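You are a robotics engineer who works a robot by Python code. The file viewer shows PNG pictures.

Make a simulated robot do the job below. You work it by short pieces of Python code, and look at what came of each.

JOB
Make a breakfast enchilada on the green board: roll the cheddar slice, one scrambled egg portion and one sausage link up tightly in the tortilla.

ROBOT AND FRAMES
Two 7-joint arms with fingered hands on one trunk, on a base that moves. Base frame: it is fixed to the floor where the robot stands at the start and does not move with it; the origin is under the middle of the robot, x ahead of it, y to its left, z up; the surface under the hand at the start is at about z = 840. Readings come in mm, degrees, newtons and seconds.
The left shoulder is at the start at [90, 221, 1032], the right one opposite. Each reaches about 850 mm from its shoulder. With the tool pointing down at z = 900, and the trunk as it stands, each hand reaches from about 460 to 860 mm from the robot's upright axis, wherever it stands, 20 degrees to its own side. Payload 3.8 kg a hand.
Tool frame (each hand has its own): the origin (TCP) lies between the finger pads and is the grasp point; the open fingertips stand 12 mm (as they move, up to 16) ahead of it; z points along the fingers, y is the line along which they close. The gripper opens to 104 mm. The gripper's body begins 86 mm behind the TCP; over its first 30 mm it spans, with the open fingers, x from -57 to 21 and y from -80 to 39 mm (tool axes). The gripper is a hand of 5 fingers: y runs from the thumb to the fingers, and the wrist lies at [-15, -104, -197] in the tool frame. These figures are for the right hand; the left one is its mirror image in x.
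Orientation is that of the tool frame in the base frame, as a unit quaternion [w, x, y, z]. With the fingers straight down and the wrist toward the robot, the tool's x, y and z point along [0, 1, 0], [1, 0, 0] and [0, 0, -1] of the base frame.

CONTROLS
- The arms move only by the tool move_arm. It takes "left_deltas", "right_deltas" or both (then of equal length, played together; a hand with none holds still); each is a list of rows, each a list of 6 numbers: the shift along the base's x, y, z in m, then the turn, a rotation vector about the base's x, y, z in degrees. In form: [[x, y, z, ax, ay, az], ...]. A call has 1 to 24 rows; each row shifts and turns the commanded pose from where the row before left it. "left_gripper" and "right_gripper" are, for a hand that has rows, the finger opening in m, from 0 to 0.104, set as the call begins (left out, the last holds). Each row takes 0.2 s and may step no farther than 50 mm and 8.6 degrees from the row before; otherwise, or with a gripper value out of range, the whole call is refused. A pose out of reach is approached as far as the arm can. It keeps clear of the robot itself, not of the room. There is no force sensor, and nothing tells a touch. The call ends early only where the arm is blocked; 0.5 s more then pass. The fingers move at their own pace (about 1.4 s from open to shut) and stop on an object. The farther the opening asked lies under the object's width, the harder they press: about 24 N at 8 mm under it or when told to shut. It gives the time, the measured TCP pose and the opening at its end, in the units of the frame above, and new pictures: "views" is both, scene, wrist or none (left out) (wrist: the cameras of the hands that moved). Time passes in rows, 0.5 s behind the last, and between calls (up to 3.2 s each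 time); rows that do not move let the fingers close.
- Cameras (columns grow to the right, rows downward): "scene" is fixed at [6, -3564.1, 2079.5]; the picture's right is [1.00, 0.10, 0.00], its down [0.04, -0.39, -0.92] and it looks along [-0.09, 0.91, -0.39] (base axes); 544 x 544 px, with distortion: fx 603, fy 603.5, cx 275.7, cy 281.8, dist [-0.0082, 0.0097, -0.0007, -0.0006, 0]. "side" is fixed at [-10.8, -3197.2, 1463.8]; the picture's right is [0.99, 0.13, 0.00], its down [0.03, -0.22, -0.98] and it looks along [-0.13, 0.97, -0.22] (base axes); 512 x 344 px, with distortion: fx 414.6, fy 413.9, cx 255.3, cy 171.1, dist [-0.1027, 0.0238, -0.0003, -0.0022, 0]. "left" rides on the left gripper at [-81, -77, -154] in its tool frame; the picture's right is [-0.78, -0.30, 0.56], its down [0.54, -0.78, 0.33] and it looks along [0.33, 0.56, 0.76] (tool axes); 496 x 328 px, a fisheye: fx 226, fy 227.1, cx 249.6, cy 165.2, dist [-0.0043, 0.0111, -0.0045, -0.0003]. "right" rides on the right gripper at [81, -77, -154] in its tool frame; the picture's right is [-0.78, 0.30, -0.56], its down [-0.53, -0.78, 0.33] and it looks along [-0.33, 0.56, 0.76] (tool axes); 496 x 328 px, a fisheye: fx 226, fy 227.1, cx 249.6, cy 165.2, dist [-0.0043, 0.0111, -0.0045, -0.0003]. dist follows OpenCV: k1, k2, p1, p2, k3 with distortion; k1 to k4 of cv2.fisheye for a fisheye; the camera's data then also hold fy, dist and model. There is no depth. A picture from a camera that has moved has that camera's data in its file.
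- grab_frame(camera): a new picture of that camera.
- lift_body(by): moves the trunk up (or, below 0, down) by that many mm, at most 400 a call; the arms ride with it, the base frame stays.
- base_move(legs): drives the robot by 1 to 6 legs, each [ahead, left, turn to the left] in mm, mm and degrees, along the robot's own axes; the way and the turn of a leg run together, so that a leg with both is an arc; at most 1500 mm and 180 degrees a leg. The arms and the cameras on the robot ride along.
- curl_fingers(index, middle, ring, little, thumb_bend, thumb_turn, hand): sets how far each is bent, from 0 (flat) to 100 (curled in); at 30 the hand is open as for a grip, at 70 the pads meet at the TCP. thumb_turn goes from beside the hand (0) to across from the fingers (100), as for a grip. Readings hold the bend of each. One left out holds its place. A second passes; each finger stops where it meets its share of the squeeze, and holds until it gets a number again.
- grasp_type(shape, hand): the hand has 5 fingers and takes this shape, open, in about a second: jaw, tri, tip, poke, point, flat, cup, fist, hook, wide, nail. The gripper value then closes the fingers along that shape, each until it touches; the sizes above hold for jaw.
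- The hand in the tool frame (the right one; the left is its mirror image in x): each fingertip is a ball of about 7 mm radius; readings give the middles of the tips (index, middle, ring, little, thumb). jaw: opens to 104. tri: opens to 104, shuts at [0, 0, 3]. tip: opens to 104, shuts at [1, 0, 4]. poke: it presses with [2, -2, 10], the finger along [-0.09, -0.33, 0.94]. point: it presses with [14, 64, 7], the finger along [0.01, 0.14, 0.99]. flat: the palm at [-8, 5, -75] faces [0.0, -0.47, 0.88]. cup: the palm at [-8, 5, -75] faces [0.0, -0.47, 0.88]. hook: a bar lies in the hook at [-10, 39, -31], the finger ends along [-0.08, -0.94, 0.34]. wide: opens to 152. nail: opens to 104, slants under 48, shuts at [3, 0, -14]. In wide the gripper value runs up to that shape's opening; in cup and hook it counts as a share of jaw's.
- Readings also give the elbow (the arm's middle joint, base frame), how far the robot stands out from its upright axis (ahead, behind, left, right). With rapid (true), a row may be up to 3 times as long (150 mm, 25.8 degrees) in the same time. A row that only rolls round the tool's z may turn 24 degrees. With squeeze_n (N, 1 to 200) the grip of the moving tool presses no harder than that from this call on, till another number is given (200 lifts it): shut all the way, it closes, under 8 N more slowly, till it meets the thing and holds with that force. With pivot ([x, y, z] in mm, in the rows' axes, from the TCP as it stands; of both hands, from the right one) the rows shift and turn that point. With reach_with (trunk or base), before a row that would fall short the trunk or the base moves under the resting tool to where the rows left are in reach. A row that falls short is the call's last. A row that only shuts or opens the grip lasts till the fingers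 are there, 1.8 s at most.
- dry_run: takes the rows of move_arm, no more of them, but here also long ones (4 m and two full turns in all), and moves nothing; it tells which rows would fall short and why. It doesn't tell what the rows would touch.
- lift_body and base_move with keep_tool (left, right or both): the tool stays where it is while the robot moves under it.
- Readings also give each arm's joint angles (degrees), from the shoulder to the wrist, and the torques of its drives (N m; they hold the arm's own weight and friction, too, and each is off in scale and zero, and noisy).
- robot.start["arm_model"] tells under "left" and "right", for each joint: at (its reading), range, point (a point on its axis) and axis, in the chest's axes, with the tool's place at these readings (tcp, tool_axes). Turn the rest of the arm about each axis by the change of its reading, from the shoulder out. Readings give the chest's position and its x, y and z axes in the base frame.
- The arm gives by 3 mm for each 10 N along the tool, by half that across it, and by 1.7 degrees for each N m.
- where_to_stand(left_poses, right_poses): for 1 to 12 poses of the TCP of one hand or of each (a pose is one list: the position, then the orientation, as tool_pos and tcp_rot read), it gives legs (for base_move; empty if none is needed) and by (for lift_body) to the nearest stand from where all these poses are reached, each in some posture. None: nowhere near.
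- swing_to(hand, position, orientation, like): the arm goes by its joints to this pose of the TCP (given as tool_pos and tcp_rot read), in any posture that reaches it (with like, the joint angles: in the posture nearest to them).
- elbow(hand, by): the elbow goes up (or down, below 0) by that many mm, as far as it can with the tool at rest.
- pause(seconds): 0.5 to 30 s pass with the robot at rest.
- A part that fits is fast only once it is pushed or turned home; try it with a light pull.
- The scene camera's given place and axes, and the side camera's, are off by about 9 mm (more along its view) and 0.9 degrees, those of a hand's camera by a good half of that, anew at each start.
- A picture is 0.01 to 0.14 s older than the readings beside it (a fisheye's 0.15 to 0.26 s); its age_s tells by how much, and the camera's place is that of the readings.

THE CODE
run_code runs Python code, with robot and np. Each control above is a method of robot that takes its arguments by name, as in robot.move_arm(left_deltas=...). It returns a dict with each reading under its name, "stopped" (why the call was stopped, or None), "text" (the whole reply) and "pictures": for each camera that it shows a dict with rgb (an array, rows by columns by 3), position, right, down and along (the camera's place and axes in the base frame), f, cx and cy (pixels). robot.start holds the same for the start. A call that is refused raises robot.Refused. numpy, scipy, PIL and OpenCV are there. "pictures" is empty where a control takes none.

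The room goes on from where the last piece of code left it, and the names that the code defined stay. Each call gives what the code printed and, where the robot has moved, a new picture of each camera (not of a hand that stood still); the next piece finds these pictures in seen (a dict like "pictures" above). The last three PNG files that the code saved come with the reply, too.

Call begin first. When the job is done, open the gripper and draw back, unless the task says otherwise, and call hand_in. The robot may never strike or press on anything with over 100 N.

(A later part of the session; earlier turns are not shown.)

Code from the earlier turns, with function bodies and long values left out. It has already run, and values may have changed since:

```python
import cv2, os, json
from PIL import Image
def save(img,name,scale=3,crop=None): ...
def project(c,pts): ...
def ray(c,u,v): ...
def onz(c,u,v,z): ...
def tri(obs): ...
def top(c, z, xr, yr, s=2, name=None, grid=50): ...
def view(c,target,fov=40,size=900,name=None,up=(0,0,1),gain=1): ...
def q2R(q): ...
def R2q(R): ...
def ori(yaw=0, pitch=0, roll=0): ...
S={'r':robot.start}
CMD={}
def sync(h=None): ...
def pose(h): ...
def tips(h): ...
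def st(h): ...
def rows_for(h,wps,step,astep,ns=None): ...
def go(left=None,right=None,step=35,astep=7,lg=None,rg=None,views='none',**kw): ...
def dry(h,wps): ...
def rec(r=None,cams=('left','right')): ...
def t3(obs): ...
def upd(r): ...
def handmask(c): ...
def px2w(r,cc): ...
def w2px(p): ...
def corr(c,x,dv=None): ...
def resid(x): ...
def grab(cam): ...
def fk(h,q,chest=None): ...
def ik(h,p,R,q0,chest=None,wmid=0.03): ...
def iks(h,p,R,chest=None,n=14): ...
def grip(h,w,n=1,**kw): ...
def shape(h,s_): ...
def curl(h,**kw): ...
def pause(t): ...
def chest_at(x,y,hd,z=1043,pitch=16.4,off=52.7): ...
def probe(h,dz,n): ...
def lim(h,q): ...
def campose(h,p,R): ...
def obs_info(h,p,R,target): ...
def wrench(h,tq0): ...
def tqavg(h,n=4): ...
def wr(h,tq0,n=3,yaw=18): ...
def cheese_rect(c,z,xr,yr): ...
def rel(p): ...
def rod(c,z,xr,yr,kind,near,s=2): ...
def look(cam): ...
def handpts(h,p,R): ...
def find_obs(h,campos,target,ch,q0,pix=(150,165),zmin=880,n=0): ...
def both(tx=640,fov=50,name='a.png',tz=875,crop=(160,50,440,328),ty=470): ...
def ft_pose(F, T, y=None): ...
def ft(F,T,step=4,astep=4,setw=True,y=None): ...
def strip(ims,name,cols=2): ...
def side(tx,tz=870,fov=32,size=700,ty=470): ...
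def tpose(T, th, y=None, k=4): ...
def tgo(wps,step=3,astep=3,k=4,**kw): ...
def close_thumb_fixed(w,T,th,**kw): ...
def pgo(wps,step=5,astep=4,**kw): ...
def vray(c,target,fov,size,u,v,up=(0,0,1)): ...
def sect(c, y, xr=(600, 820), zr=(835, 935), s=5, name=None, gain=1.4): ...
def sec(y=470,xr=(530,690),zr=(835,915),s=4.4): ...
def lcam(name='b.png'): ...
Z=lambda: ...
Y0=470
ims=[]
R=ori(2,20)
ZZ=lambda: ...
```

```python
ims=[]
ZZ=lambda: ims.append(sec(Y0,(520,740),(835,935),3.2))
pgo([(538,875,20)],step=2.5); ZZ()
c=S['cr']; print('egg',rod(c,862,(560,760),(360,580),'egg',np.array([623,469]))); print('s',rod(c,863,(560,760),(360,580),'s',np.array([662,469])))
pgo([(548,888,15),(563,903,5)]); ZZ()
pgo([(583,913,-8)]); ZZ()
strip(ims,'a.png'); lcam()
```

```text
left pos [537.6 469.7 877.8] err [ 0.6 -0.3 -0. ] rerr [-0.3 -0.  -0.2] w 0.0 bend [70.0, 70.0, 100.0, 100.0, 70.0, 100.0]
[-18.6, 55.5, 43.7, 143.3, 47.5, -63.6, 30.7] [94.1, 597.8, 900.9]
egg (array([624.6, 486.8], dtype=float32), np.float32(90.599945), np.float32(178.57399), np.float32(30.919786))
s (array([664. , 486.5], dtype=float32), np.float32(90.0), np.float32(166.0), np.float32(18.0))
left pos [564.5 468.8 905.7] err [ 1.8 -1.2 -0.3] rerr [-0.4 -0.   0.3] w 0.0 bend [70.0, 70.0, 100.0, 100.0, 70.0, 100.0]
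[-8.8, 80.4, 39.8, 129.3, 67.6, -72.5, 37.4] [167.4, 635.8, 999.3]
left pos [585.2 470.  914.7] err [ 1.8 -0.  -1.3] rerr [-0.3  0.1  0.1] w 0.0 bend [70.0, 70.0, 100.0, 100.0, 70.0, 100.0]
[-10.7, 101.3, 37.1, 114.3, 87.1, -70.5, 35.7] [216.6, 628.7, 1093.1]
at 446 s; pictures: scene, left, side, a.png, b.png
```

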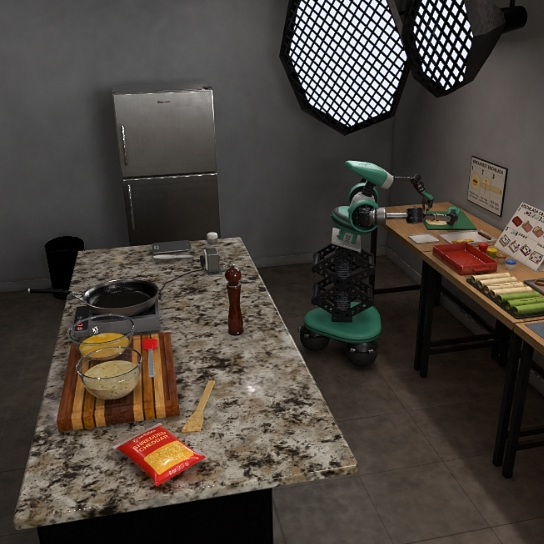

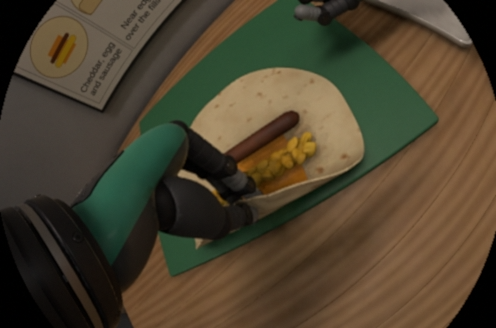

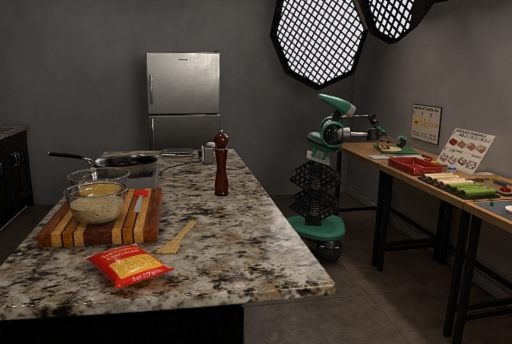

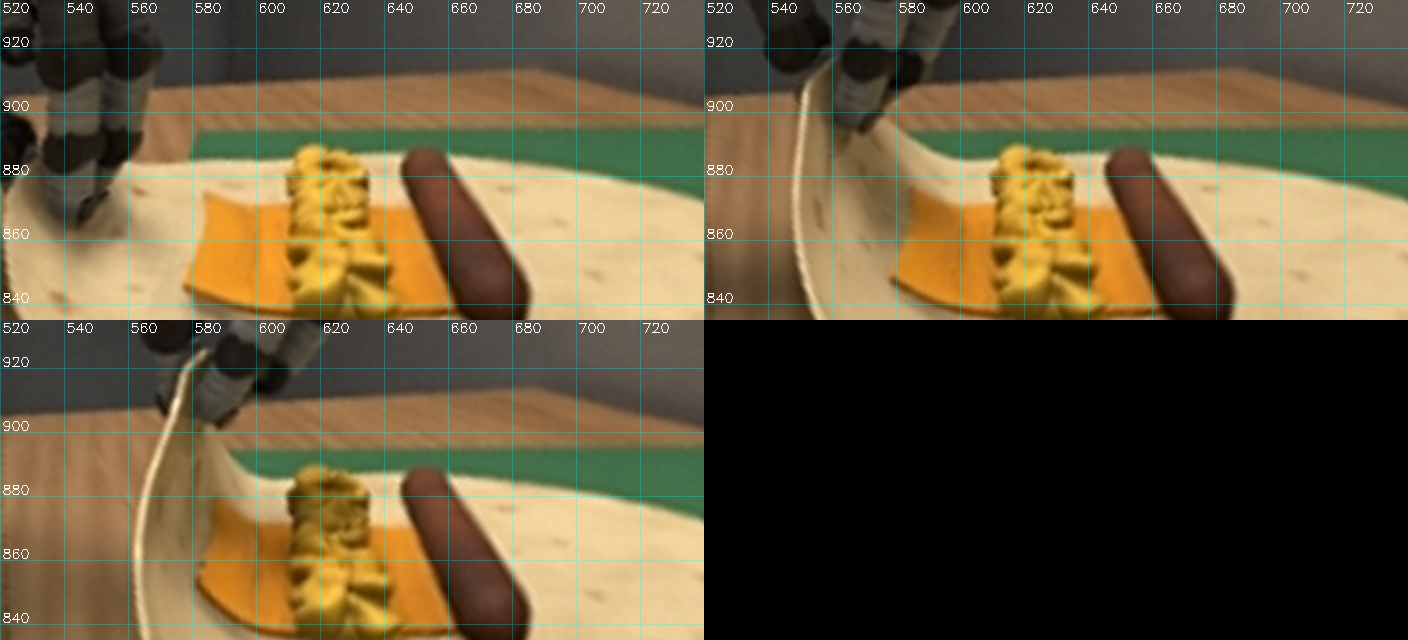

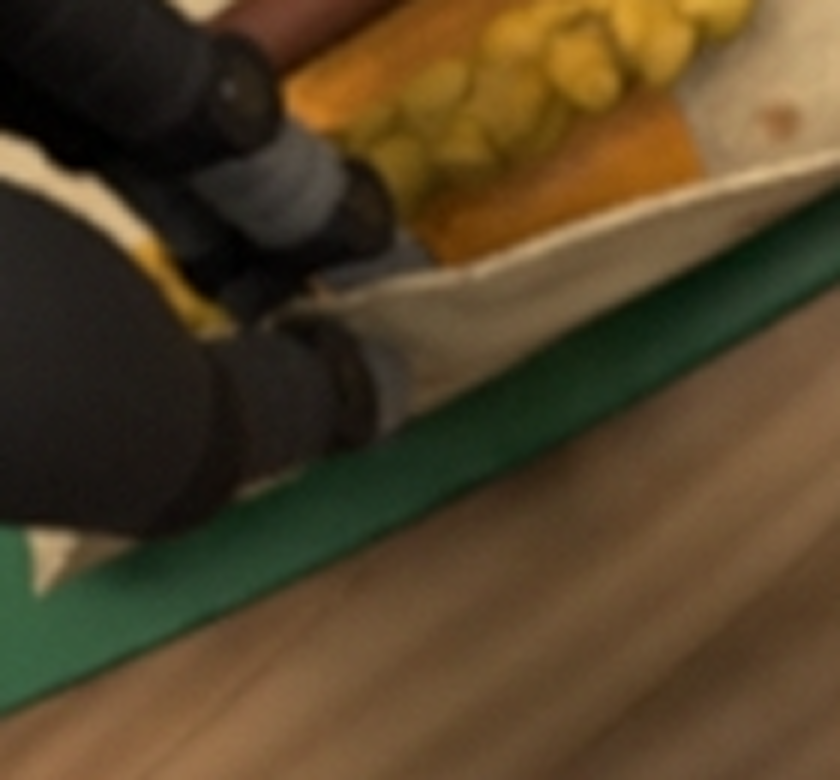

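```python
ims=[]
ZZ=lambda: ims.append(sec(Y0,(560,780),(835,935),3.2))
pgo([(601,910,-15)])
r=upd(robot.base_move(legs=[[66,0,0]],keep_tool='both')); print(r['stopped'], {k:r[k] for k in r if 'base' in k}); st('left'); st('right'); ZZ()
pgo([(626,903,-30)]); ZZ()
pgo([(644,896,-42)]); ZZ()
pgo([(656,894,-44)],step=3); ZZ()
strip(ims,'a.png'); save(grab('left'),'b.png',3.5,(160,50,440,328))
```

```text
left pos [603.9 469.5 912.4] err [ 2.1 -0.5 -0.5] rerr [-0.3  0.   0. ] w 0.0 bend [70.0, 70.0, 100.0, 100.0, 70.0, 100.0]
[-16.8, 112.0, 38.2, 104.1, 97.6, -69.4, 31.5] [248.9, 609.5, 1128.0]
None {}
left pos [602.  468.9 912. ] err [ 0.2 -1.1 -0.9] rerr [-0.4 -0.1  0.3] w 0.0 bend [70.0, 70.0, 100.0, 100.0, 70.0, 100.0]
right pos [730.7 331.9 912.5] err [ 0.7 -3.1 -2.5] rerr [-0.4  0.2  0. ] w 0.0 bend [100.0, 100.0, 100.0, 100.0, 86.0, 85.0]
left pos [629.  468.9 903.9] err [ 1.5 -1.2 -1.7] rerr [-0.4 -0.   0.1] w 0.0 bend [70.0, 70.0, 100.0, 100.0, 70.0, 100.0]
[-18.3, 116.0, 36.7, 99.7, 108.0, -79.4, 27.3] [322.9, 599.2, 1142.9]
left pos [646.6 469.8 897.4] err [ 0.6 -0.3 -0.8] rerr [-0.2 -0.3  0.1] w 0.0 bend [70.0, 70.0, 100.0, 100.0, 70.0, 100.0]
[-29.8, 128.1, 39.1, 83.5, 118.9, -85.1, 19.9] [381.0, 562.3, 1154.0]
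left pos [658.6 468.3 894.9] err [ 0.5 -1.8 -1.3] rerr [-0.2 -0.2  0.2] w 0.0 bend [70.0, 70.0, 100.0, 100.0, 70.0, 100.0]
[-33.5, 131.7, 40.1, 77.5, 121.4, -86.4, 17.4] [401.0, 549.0, 1153.3]
at 458 s; pictures: scene, left, side, a.png, b.png
```

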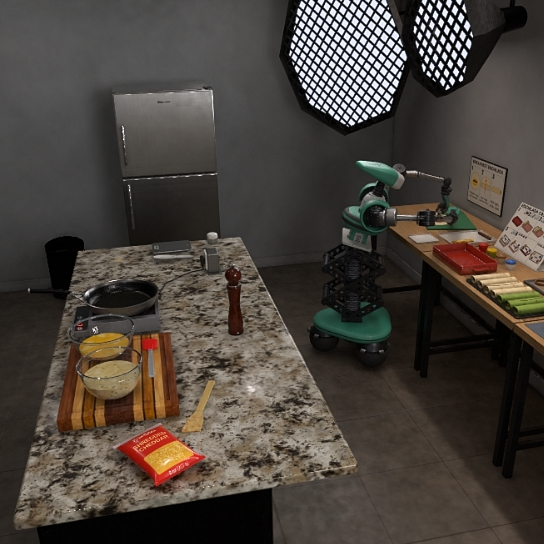

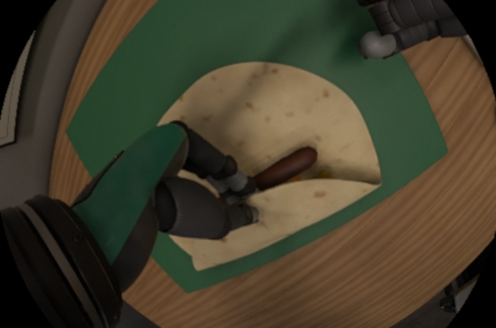

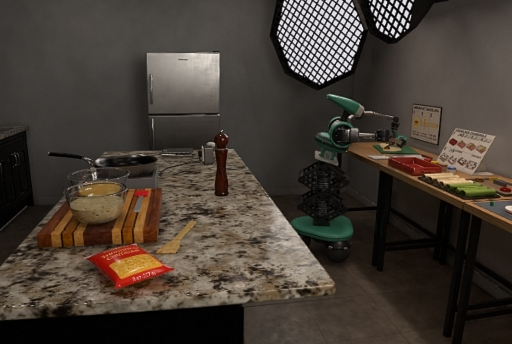

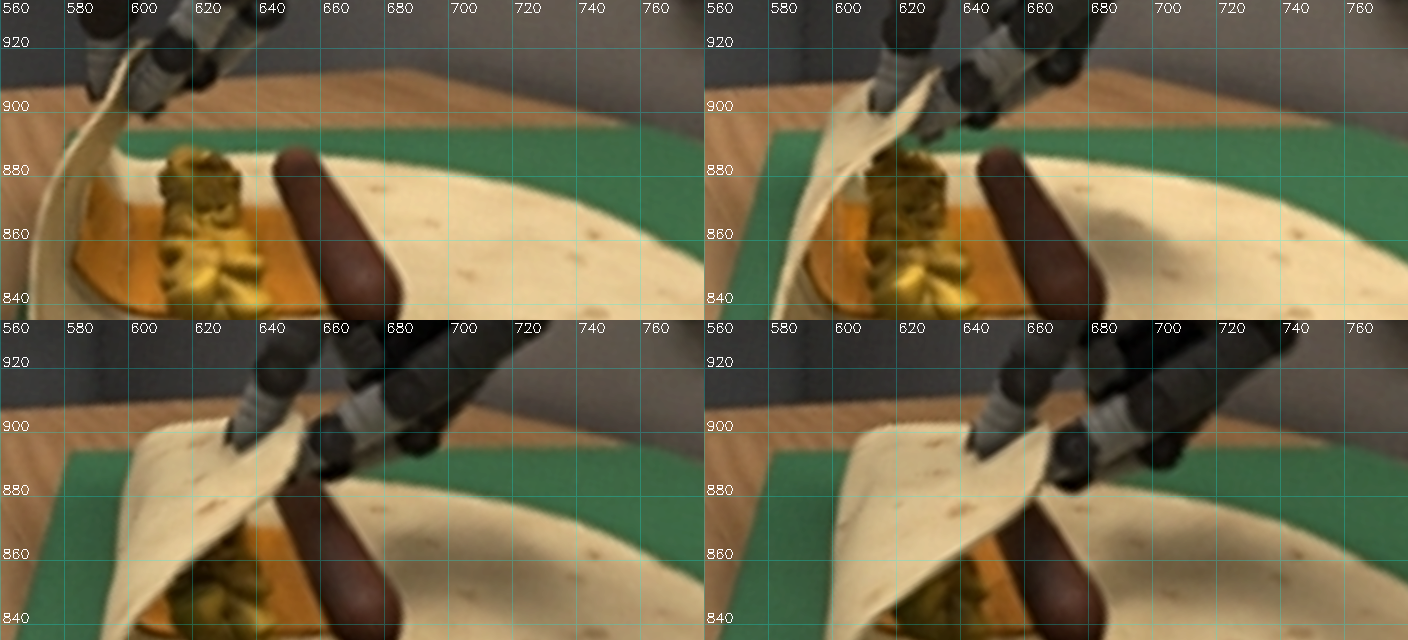

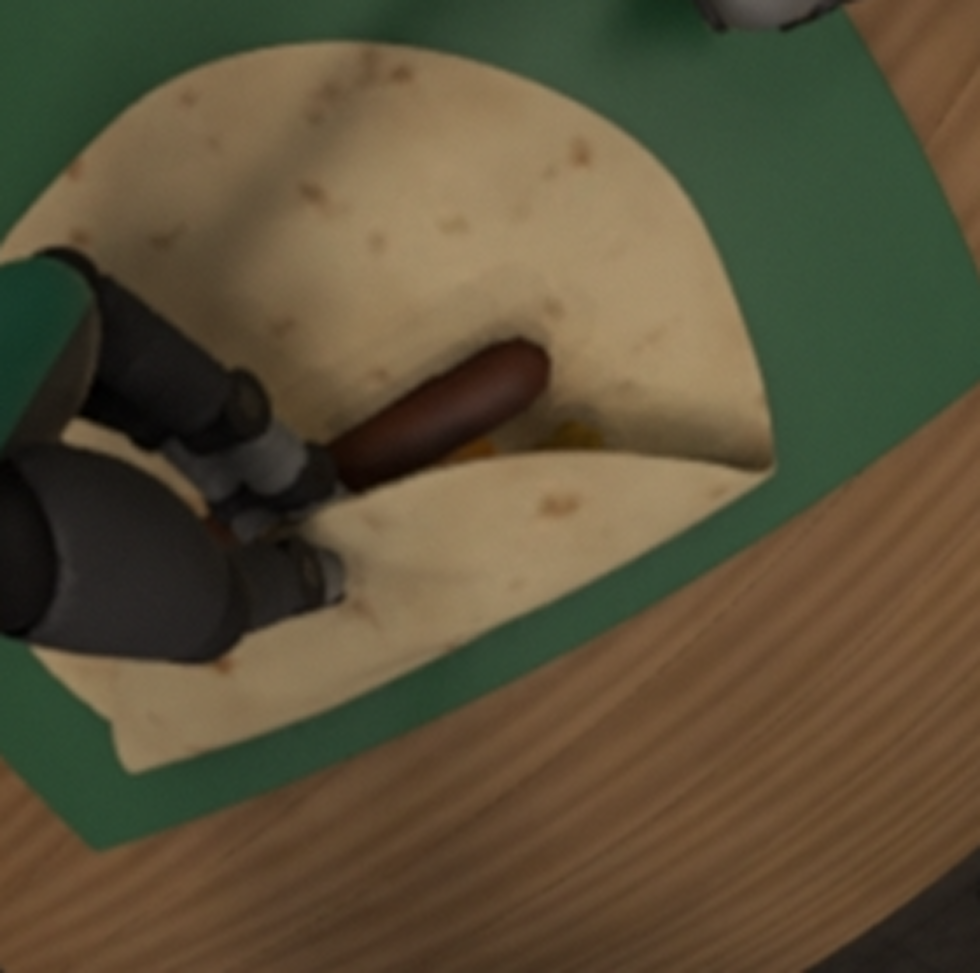

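```python
ims=[]
print(S['r']['right_joint angles'],S['r']['right_elbow'], S['r']['text'][-700:])
p,R=CMD['right']; go(right=(p+np.array([35,0,-6]),R),step=10); st('right'); print(S['r']['right_joint angles'],S['r']['right_elbow'])
ZZ=lambda: ims.append(sec(400,(580,750),(835,925),4.1))
ZZ()
pgo([(668,894,-44)],step=3); ZZ()
pgo([(680,894,-44)],step=3); ZZ()
pgo([(690,894,-44)],step=3); ZZ()
strip(ims,'a.png'); save(grab('left'),'b.png',3.5,(160,50,440,328))
```

```text
[109.3, 13.3, -107.5, 73.7, 37.1, 22.7, 57.7] [509.0, -138.8, 1043.4]  911.6]
right_tcp_rot: [0.042, 0.094, 0.903, 0.417]
right_grip_width: 0.0
right_shape: fist
right_bend: [100.0, 100.0, 100.0, 100.0, 86.0, 85.0]
right_fingertips: [[6.3, -4.8, -58.0], [-9.2, -6.8, -58.3], [-25.3, -10.0, -62.1], [-36.6, -10.2, -66.4], [19.8, 17.8, -18.2]]
right_joint angles: [109.3, 13.3, -107.5, 73.7, 37.1, 22.7, 57.7]
right_joint torques: [18.36, -0.21, 7.38, -0.2, 0.43, 0.46, -0.03]
right_elbow: [509.0, -138.8, 1043.4]
trunk travel left (down, up): [-128.0, 329.0]
robot x, y, heading: [131.6, 126.3, -0.5]
stands out: [649.0, 356.0, 500.0, 337.0]
chest position: [181.8, 124.0, 1046.6]
chest axes: [[0.9605, -0.0074, -0.2783], [0.0076, 1.0, -0.0001], [0.2783, -0.002, 0.9605]]
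right pos [767.4 332.9 904.9] err [ 2.4 -2.1 -4.1] rerr [-0.4  0.3  0.3] w 0.0 bend [100.0, 100.0, 100.0, 100.0, 86.0, 85.0]
[109.2, 7.3, -111.0, 60.6, 35.4, 30.2, 63.0] [513.7, -110.7, 1040.0]
left pos [670.5 469.6 893.8] err [ 0.4 -0.5 -2.4] rerr [-0.2 -0.3  0. ] w 0.0 bend [70.0, 70.0, 100.0, 100.0, 70.0, 100.0]
[-35.7, 133.7, 40.9, 73.6, 122.3, -86.6, 15.8] [408.1, 540.4, 1154.0]
left pos [682.6 469.8 894.4] err [ 0.5 -0.3 -1.8] rerr [-0.3 -0.3  0.2] w 0.0 bend [70.0, 70.0, 100.0, 100.0, 70.0, 100.0]
[-37.9, 136.0, 41.6, 69.3, 123.3, -87.0, 14.2] [418.9, 535.8, 1149.6]
left pos [694.3 470.  895.3] err [ 2.2 -0.1 -0.9] rerr [-0.2 -0.5  0.1] w 0.0 bend [70.0, 70.0, 100.0, 100.0, 70.0, 100.0]
[-39.9, 138.1, 42.3, 65.4, 124.1, -87.5, 12.7] [428.8, 521.5, 1143.7]
at 466 s; pictures: scene, right, left, side, a.png, b.png
```

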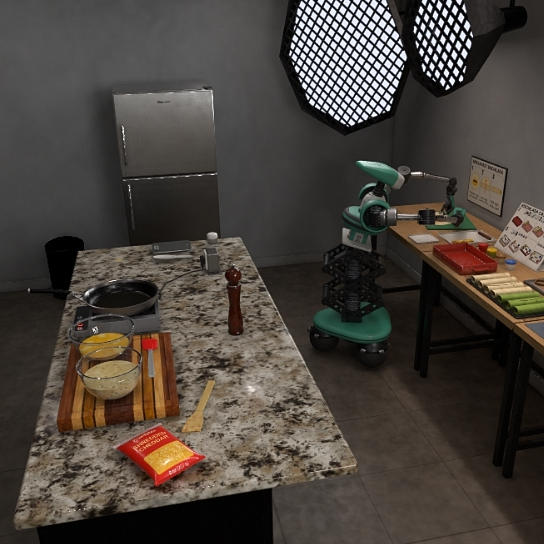

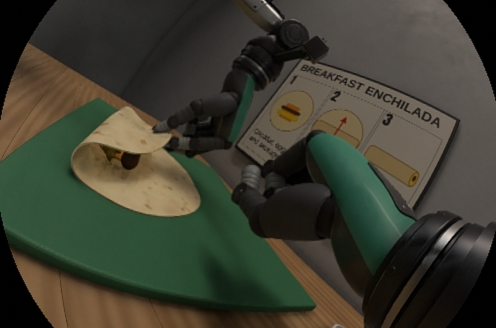

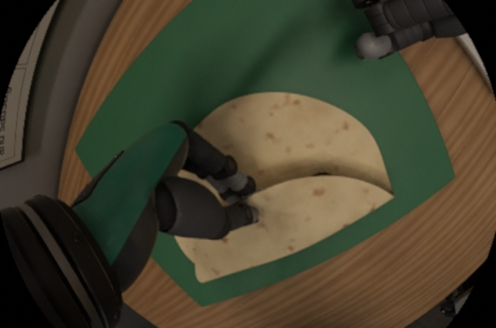

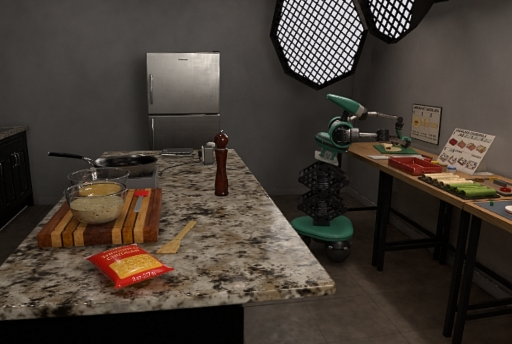

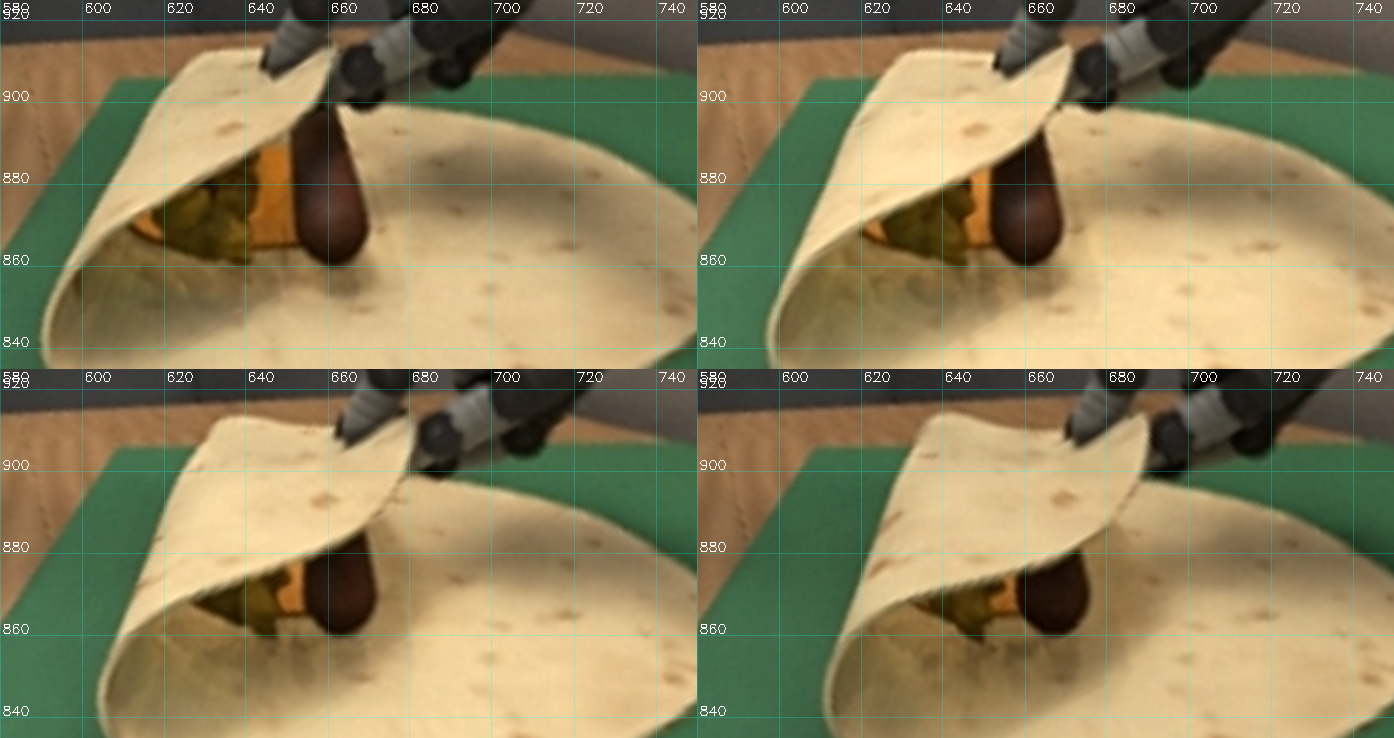

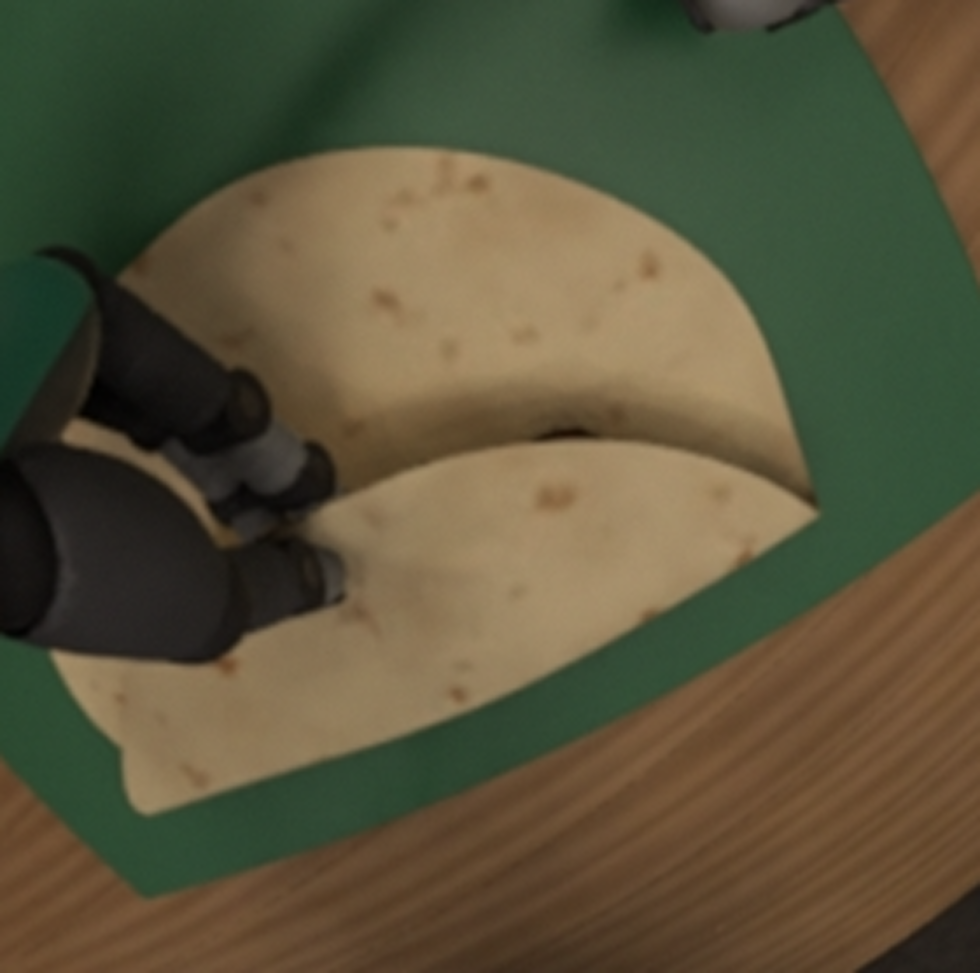

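```python
q0=np.array(S['r']['right_joint angles'])
def ev(p,R,h='right',q=None):
    q,e=ik(h,np.array(p,float),R,np.array(S['r'][h+'_joint angles']) if q is None else q); P,rr=handpts(h,p,R); _,_,J=fk(h,q)
    print(np.round(p),'e%.1f'%e,np.round(q),'cam',np.round(P[8]),'low',np.round(P[:,2]-rr),'elb',np.round(J[3]),'wr',np.round(J[5]))
for yaw,pit,ro in [(78,50,0),(78,58,0),(78,50,-15),(78,55,-15),(78,55,-25),(78,50,15)]:
    R=ori(yaw,pit,ro); print(yaw,pit,ro); ev([765,335,905],R)
print('pin')
for yaw,pit,ro in [(90,45,0),(78,45,0),(65,45,0),(78,50,0),(90,50,0),(100,48,0)]:
    R=ori(yaw,pit,ro); print(yaw,pit,ro); ev(np.array([665,428,882])-R.apply([2,-2,3]),R)
```

```text
78 50 0
[765 335 905] e0.0 [ 99.   9. -93.  60.   3.  27.  80.] cam [651. 188. 945.] low [901. 939. 946. 891. 929. 909. 910. 897. 910.] elb [ 508. -117.  996.] wr [734. 118. 952.]
78 58 0
[765 335 905] e0.0 [ 89.   9. -81.  59.  -1.  30.  73.] cam [650. 184. 921.] low [899. 939. 944. 881. 922. 896. 889. 866. 886.] elb [ 499. -115.  952.] wr [733. 114. 921.]
78 50 -15
[765 335 905] e0.0 [ 97.  11. -90.  65.  -1.  23.  67.] cam [644. 190. 923.] low [900. 932. 957. 886. 940. 911. 913. 899. 888.] elb [ 507. -126.  990.] wr [722. 121. 954.]
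78 55 -15
[765 335 905] e0.0 [ 87.  10. -77.  63. -16.  28.  71.] cam [647. 186. 908.] low [900. 932. 956. 880. 936. 903. 900. 881. 873.] elb [ 497. -120.  947.] wr [726. 117. 935.]
78 55 -25
[765 335 905] e0.0 [ 96.  11. -92.  65.  14.  27.  43.] cam [647. 186. 894.] low [899. 926. 961. 877. 942. 903. 900. 882. 859.] elb [ 506. -127.  985.] wr [721. 118. 936.]
78 50 15
[765 335 905] e0.0 [ 96.   7. -89.  56.  -3.  31.  98.] cam [664. 185. 965.] low [900. 943. 931. 896. 914. 903. 905. 891. 930.] elb [ 507. -108.  985.] wr [746. 116. 946.]
pin
90 45 0
[667. 427. 886.] e0.0 [ 94.  -2. -87.  61. -24.  28.  99.] cam [586. 264. 940.] low [882. 919. 927. 877. 913. 897. 904. 896. 905.] elb [503. -61. 974.] wr [682. 214. 951.]
78 45 0
[667. 427. 886.] e0.0 [100.   3. -97.  75.   2.   6.  84.] cam [554. 284. 940.] low [882. 919. 927. 877. 913. 897. 904. 896. 905.] elb [ 510.  -84. 1002.] wr [637. 215. 951.]
65 45 0
[667. 427. 886.] e0.0 [ 83.   3. -79.  84.  26. -19.  41.] cam [524. 313. 940.] low [882. 919. 927. 877. 913. 897. 904. 896. 905.] elb [491. -86. 927.] wr [590. 227. 951.]
78 50 0
[667. 427. 885.] e0.0 [ 92.   4. -90.  75.  -1.   7.  77.] cam [553. 280. 925.] low [881. 920. 926. 871. 909. 889. 891. 877. 890.] elb [503. -89. 965.] wr [636. 210. 932.]
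90 50 0
[667. 427. 885.] e0.0 [ 90.  -1. -84.  61. -19.  29.  90.] cam [586. 260. 925.] low [881. 920. 926. 871. 909. 889. 891. 877. 890.] elb [499. -64. 956.] wr [682. 209. 932.]
100 48 0
[667. 427. 885.] e0.0 [ 92. -10. -83.  43. -20.  48.  89.] cam [616. 250. 931.] low [882. 920. 926. 874. 911. 893. 896. 885. 896.] elb [494. -21. 970.] wr [719. 217. 940.]
at 466 s; pictures: none, as the robot has not moved
```

```python
go(right=(np.array([767,335,908.]),ori(78,55,-15)),step=10,astep=3); st('right'); print(S['r']['right_joint angles'],S['r']['right_elbow'])
ims=[]; ZZ=lambda: ims.append(sec(410,(590,730),(840,915),5))
ZZ(); Image.fromarray(ims[-1]).resize((1400,750),Image.BICUBIC).save('a.png')
```

```text
right pos [768.9 333.1 905.2] err [ 1.9 -1.9 -2.8] rerr [-0.5  0.4 -0.2] w 0.0 bend [100.0, 100.0, 100.0, 100.0, 86.0, 85.0]
[103.0, 9.7, -103.1, 62.7, 31.6, 29.5, 44.3] [511.9, -119.2, 1012.0]
at 468 s; pictures: scene, right, side, a.png
```

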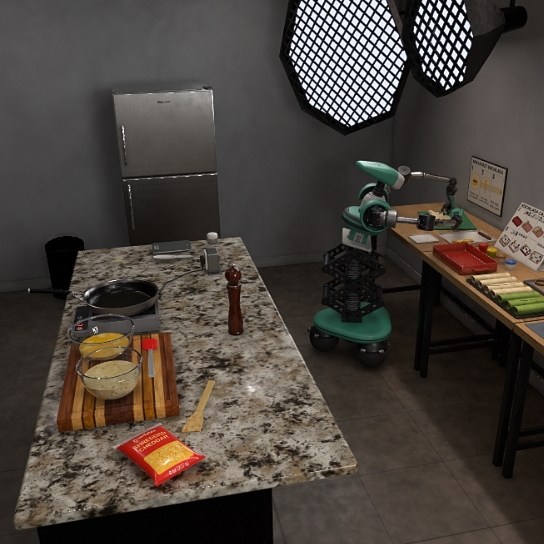

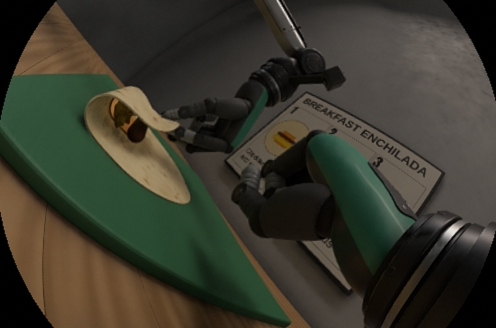

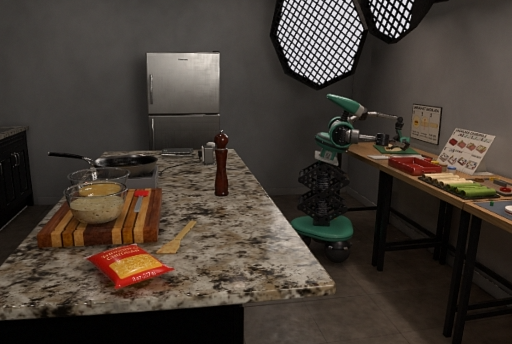

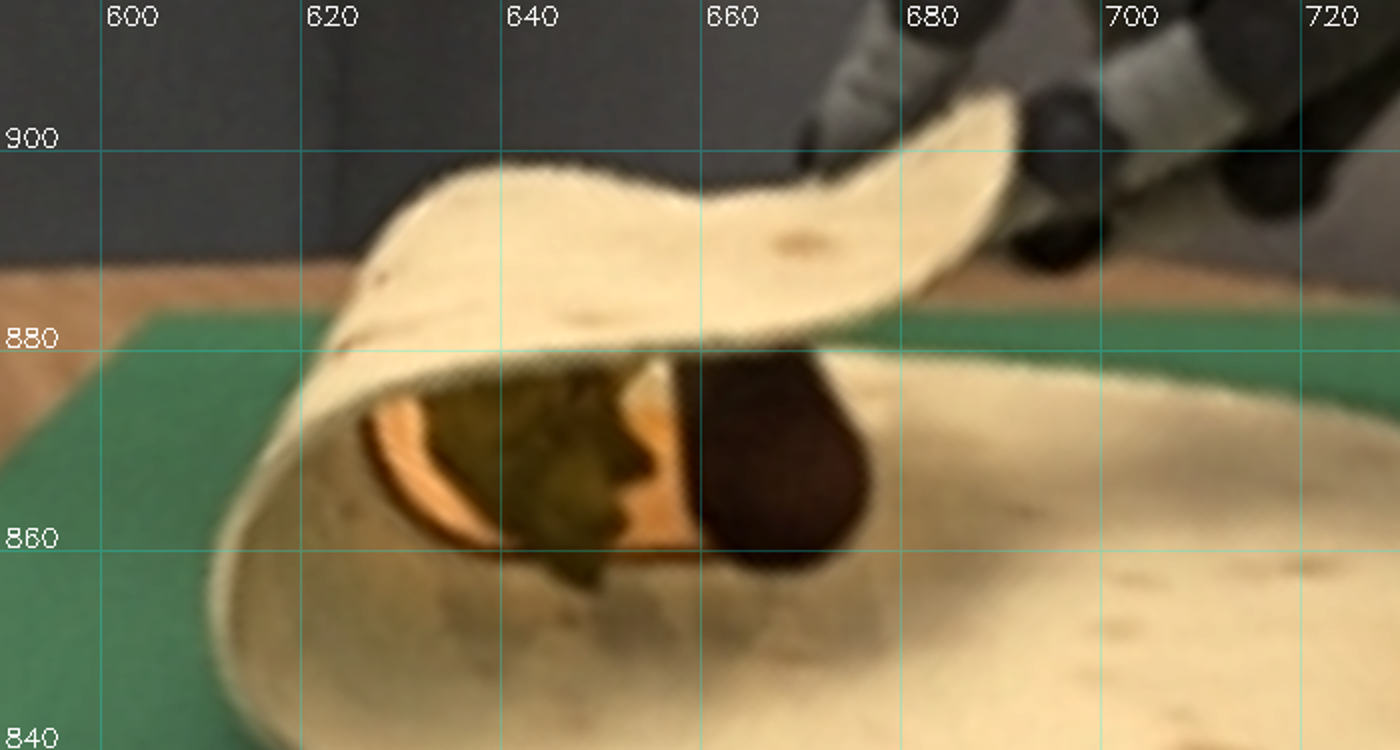

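```python
ims=[]; ZZ=lambda: ims.append(sec(410,(600,740),(840,915),5))
pgo([(696,890,-44)],step=2); ZZ()
pgo([(702,886,-43)],step=2); ZZ()
pgo([(707,882,-42)],step=2); ZZ()
pgo([(711,879,-41)],step=2); ZZ()
strip(ims,'a.png'); save(grab('left'),'b.png',3.5,(160,50,440,328))
```

```text
left pos [699.6 469.5 892. ] err [ 1.5 -0.6 -0.2] rerr [-0.2 -0.2  0.2] w 0.0 bend [70.0, 70.0, 100.0, 100.0, 70.0, 100.0]
[-41.3, 139.2, 42.7, 63.2, 124.5, -87.4, 11.9] [432.3, 520.3, 1144.3]
left pos [705.4 469.6 888.4] err [ 1.4 -0.5  0.2] rerr [-0.3 -0.2  0.4] w 0.0 bend [70.0, 70.0, 100.0, 100.0, 70.0, 100.0]
[-42.0, 139.5, 42.8, 62.4, 124.4, -86.3, 11.6] [438.8, 517.8, 1140.3]
left pos [710.2 469.  883.7] err [ 1.2 -1.1 -0.5] rerr [-0.2 -0.2  0.2] w 0.0 bend [70.0, 70.0, 100.0, 100.0, 70.0, 100.0]
[-42.6, 139.7, 42.9, 62.0, 124.1, -85.1, 11.6] [437.4, 515.8, 1138.2]
left pos [713.6 469.  880.2] err [ 0.6 -1.1 -1.1] rerr [-0.1 -0.2  0.3] w 0.0 bend [70.0, 70.0, 100.0, 100.0, 70.0, 100.0]
[-42.8, 139.7, 42.9, 62.2, 123.8, -83.9, 11.8] [436.6, 516.3, 1136.0]
at 475 s; pictures: scene, left, side, a.png, b.png
```

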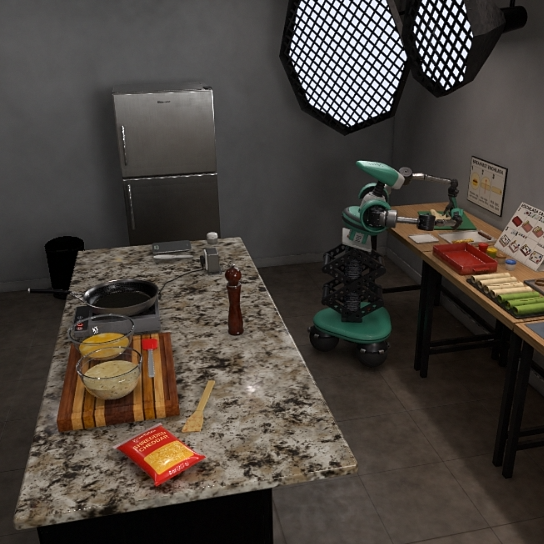

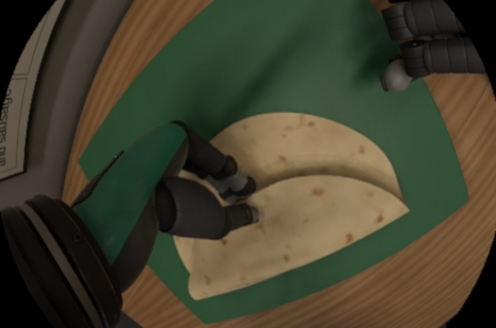

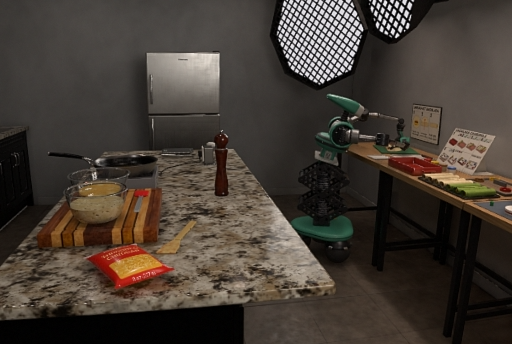

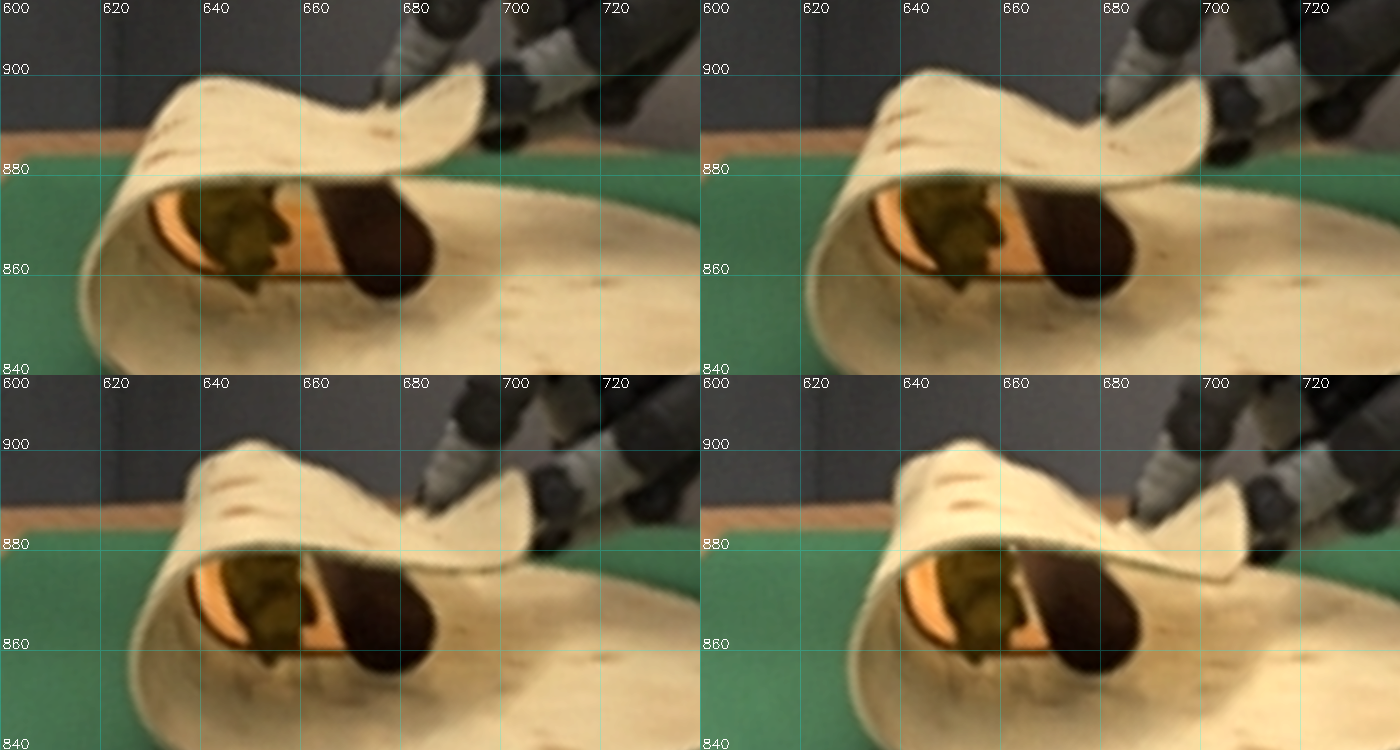

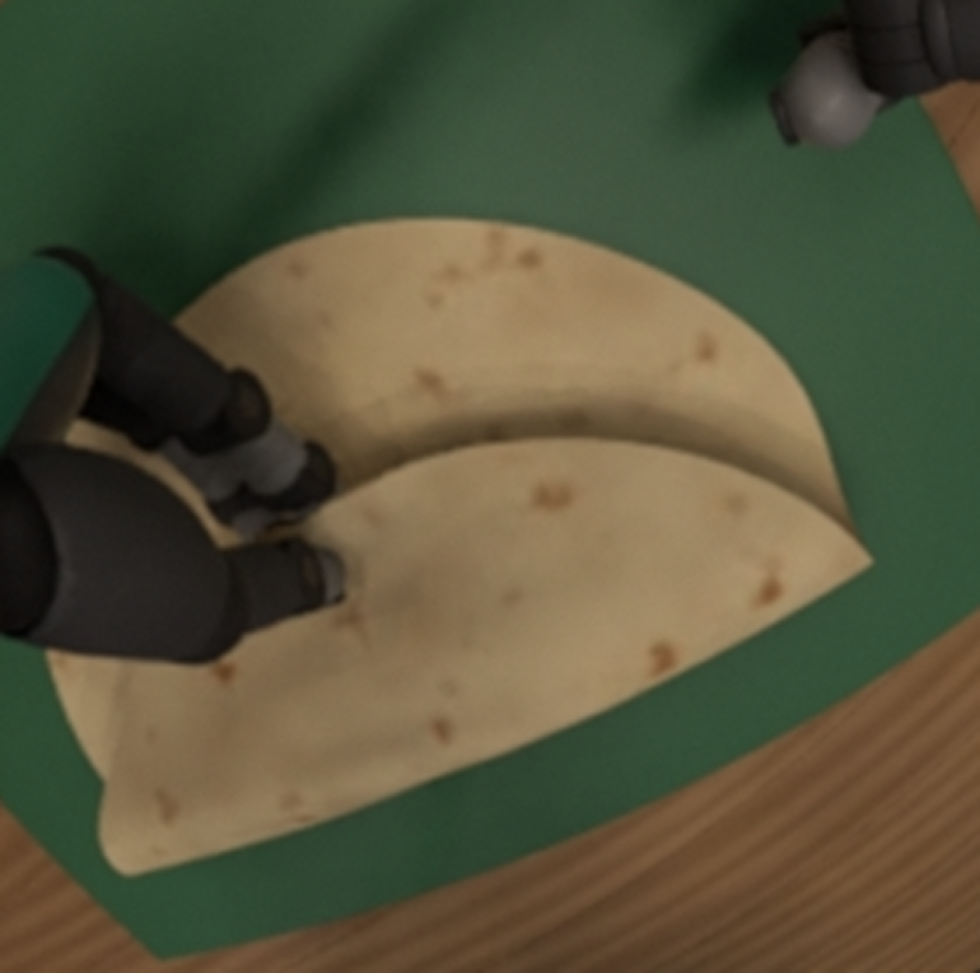

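```python
def secm(y=470,xr=(610,750),zr=(840,920),s=9,hands=('left',),new=True,gain=1.4):
    if new: pause(0.5); S['cr']=grab('right')
    c=S['cr']; im=sect(c,y,xr,zr,s,gain=gain); o=np.array(c['position'])
    for h in hands:
        for k,t in enumerate(tips(h)):
            if k in (2,3): continue
            f=(y-o[1])/(t[1]-o[1]); q=o+(t-o)*f
            cv2.circle(im,(int((q[0]-xr[0])*s),int((zr[1]-q[2])*s)),int(7*f*s),(255,0,0) if k<4 else (0,0,255),1)
    return im
Image.fromarray(secm()).save('a.png'); print(S['cr']['position']); print(tips('left'))
Image.fromarray(sect(S['cr'],410,(610,750),(840,920),9,gain=3)).save('b.png')
```

```text
[645.4 184.3 911.8]
[[714.1 459.2 875.4]
 [713.2 476.9 873.7]
 [748.3 495.8 930.6]
 [751.7 507.6 934.5]
 [705.7 468.5 881.4]]
at 476 s; pictures: scene, side, a.png, b.png
```

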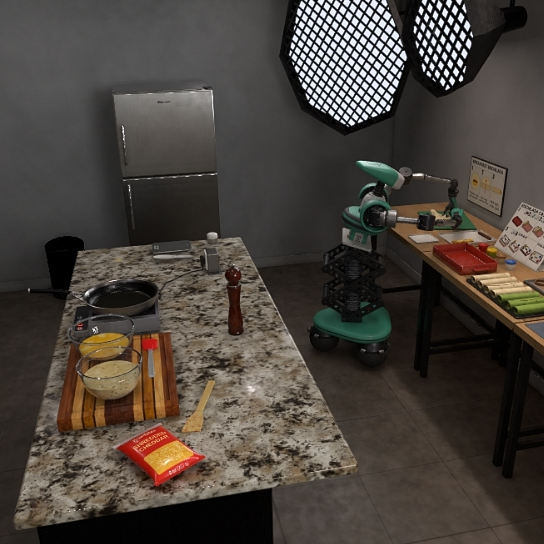

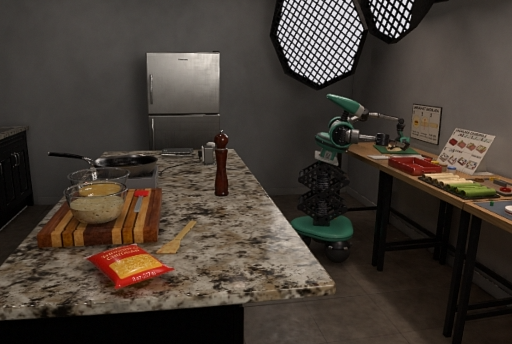

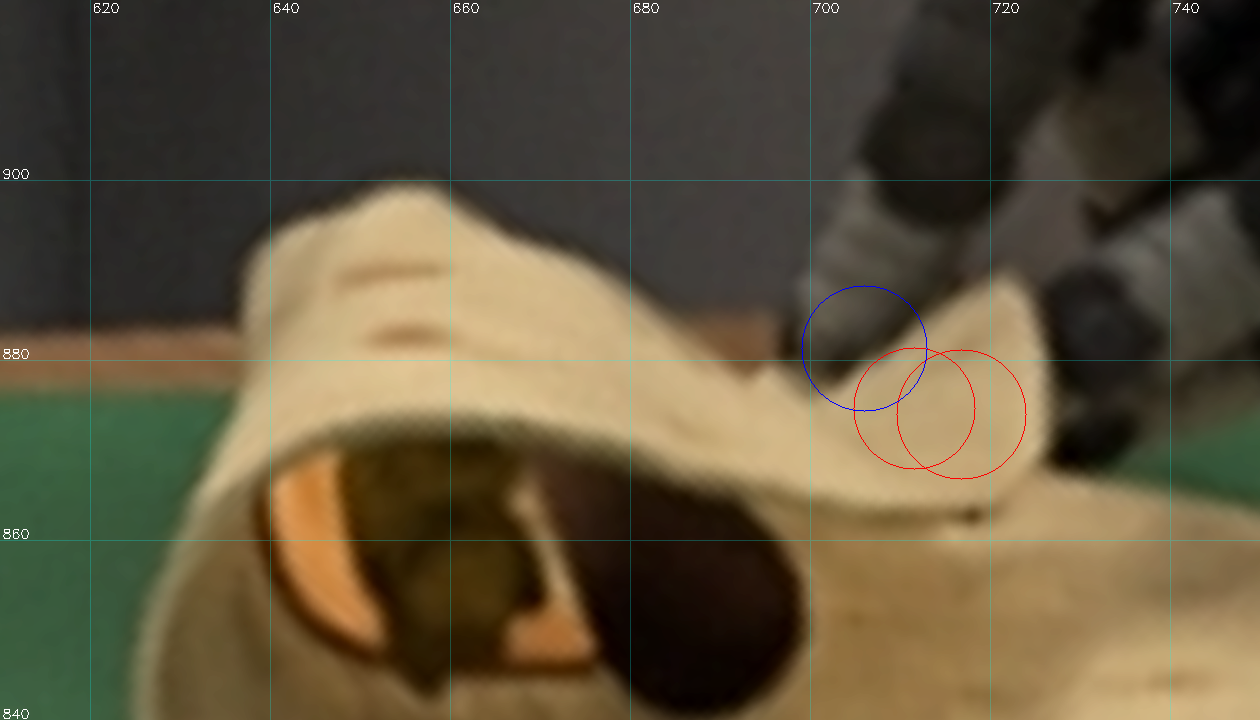

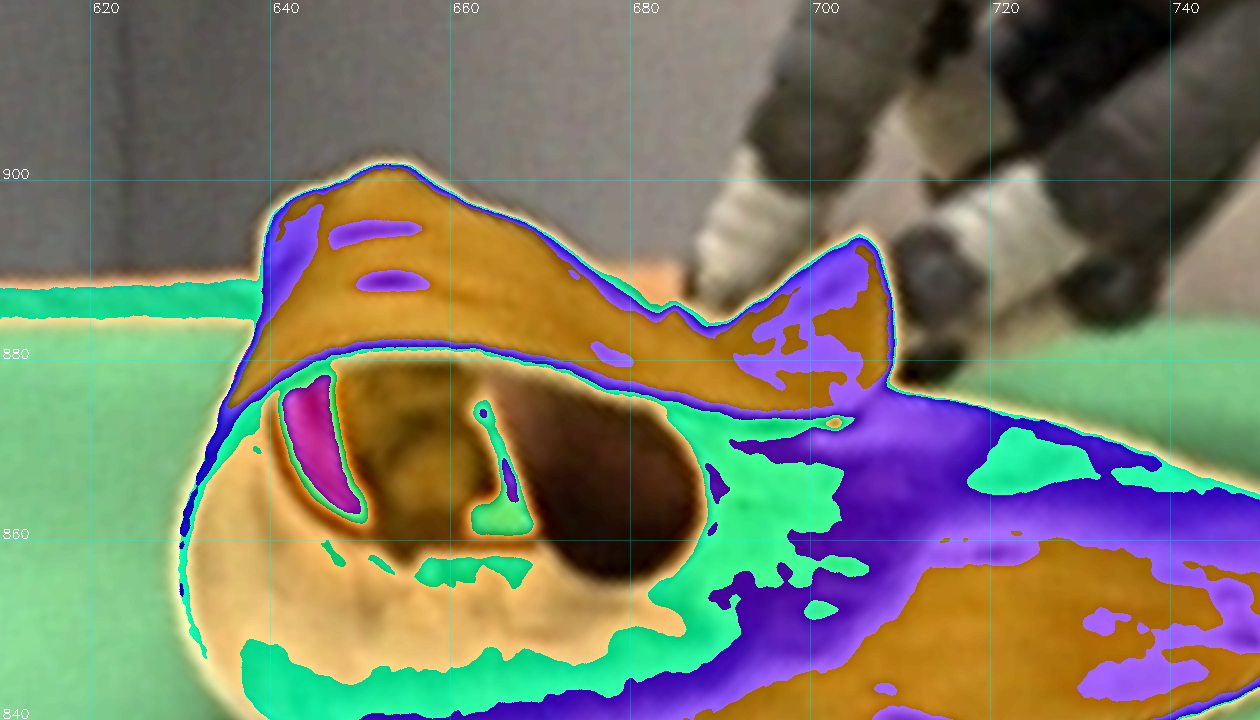

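```python
ims=[]; ZZ=lambda y=440: ims.append(secm(y,(615,755),(840,915),5))
pgo([(714,876,-40)],step=2); ZZ()
pgo([(717,873,-39)],step=2); ZZ()
strip(ims,'a.png'); save(grab('left'),'b.png',3.5,(160,50,440,328))
```

```text
left pos [717.  470.6 877.4] err [ 1.1  0.5 -0.9] rerr [-0.1  0.1  0.3] w 0.0 bend [70.0, 70.0, 100.0, 100.0, 70.0, 100.0]
[-43.1, 139.7, 43.0, 62.1, 123.6, -83.1, 11.8] [436.3, 517.9, 1136.5]
left pos [719.4 469.2 874.8] err [ 0.5 -0.9 -0.5] rerr [-0.1  0.1  0.3] w 0.0 bend [70.0, 70.0, 100.0, 100.0, 70.0, 100.0]
[-43.0, 139.4, 43.0, 62.8, 123.1, -81.7, 12.1] [432.9, 516.8, 1135.6]
at 480 s; pictures: scene, left, side, a.png, b.png
```

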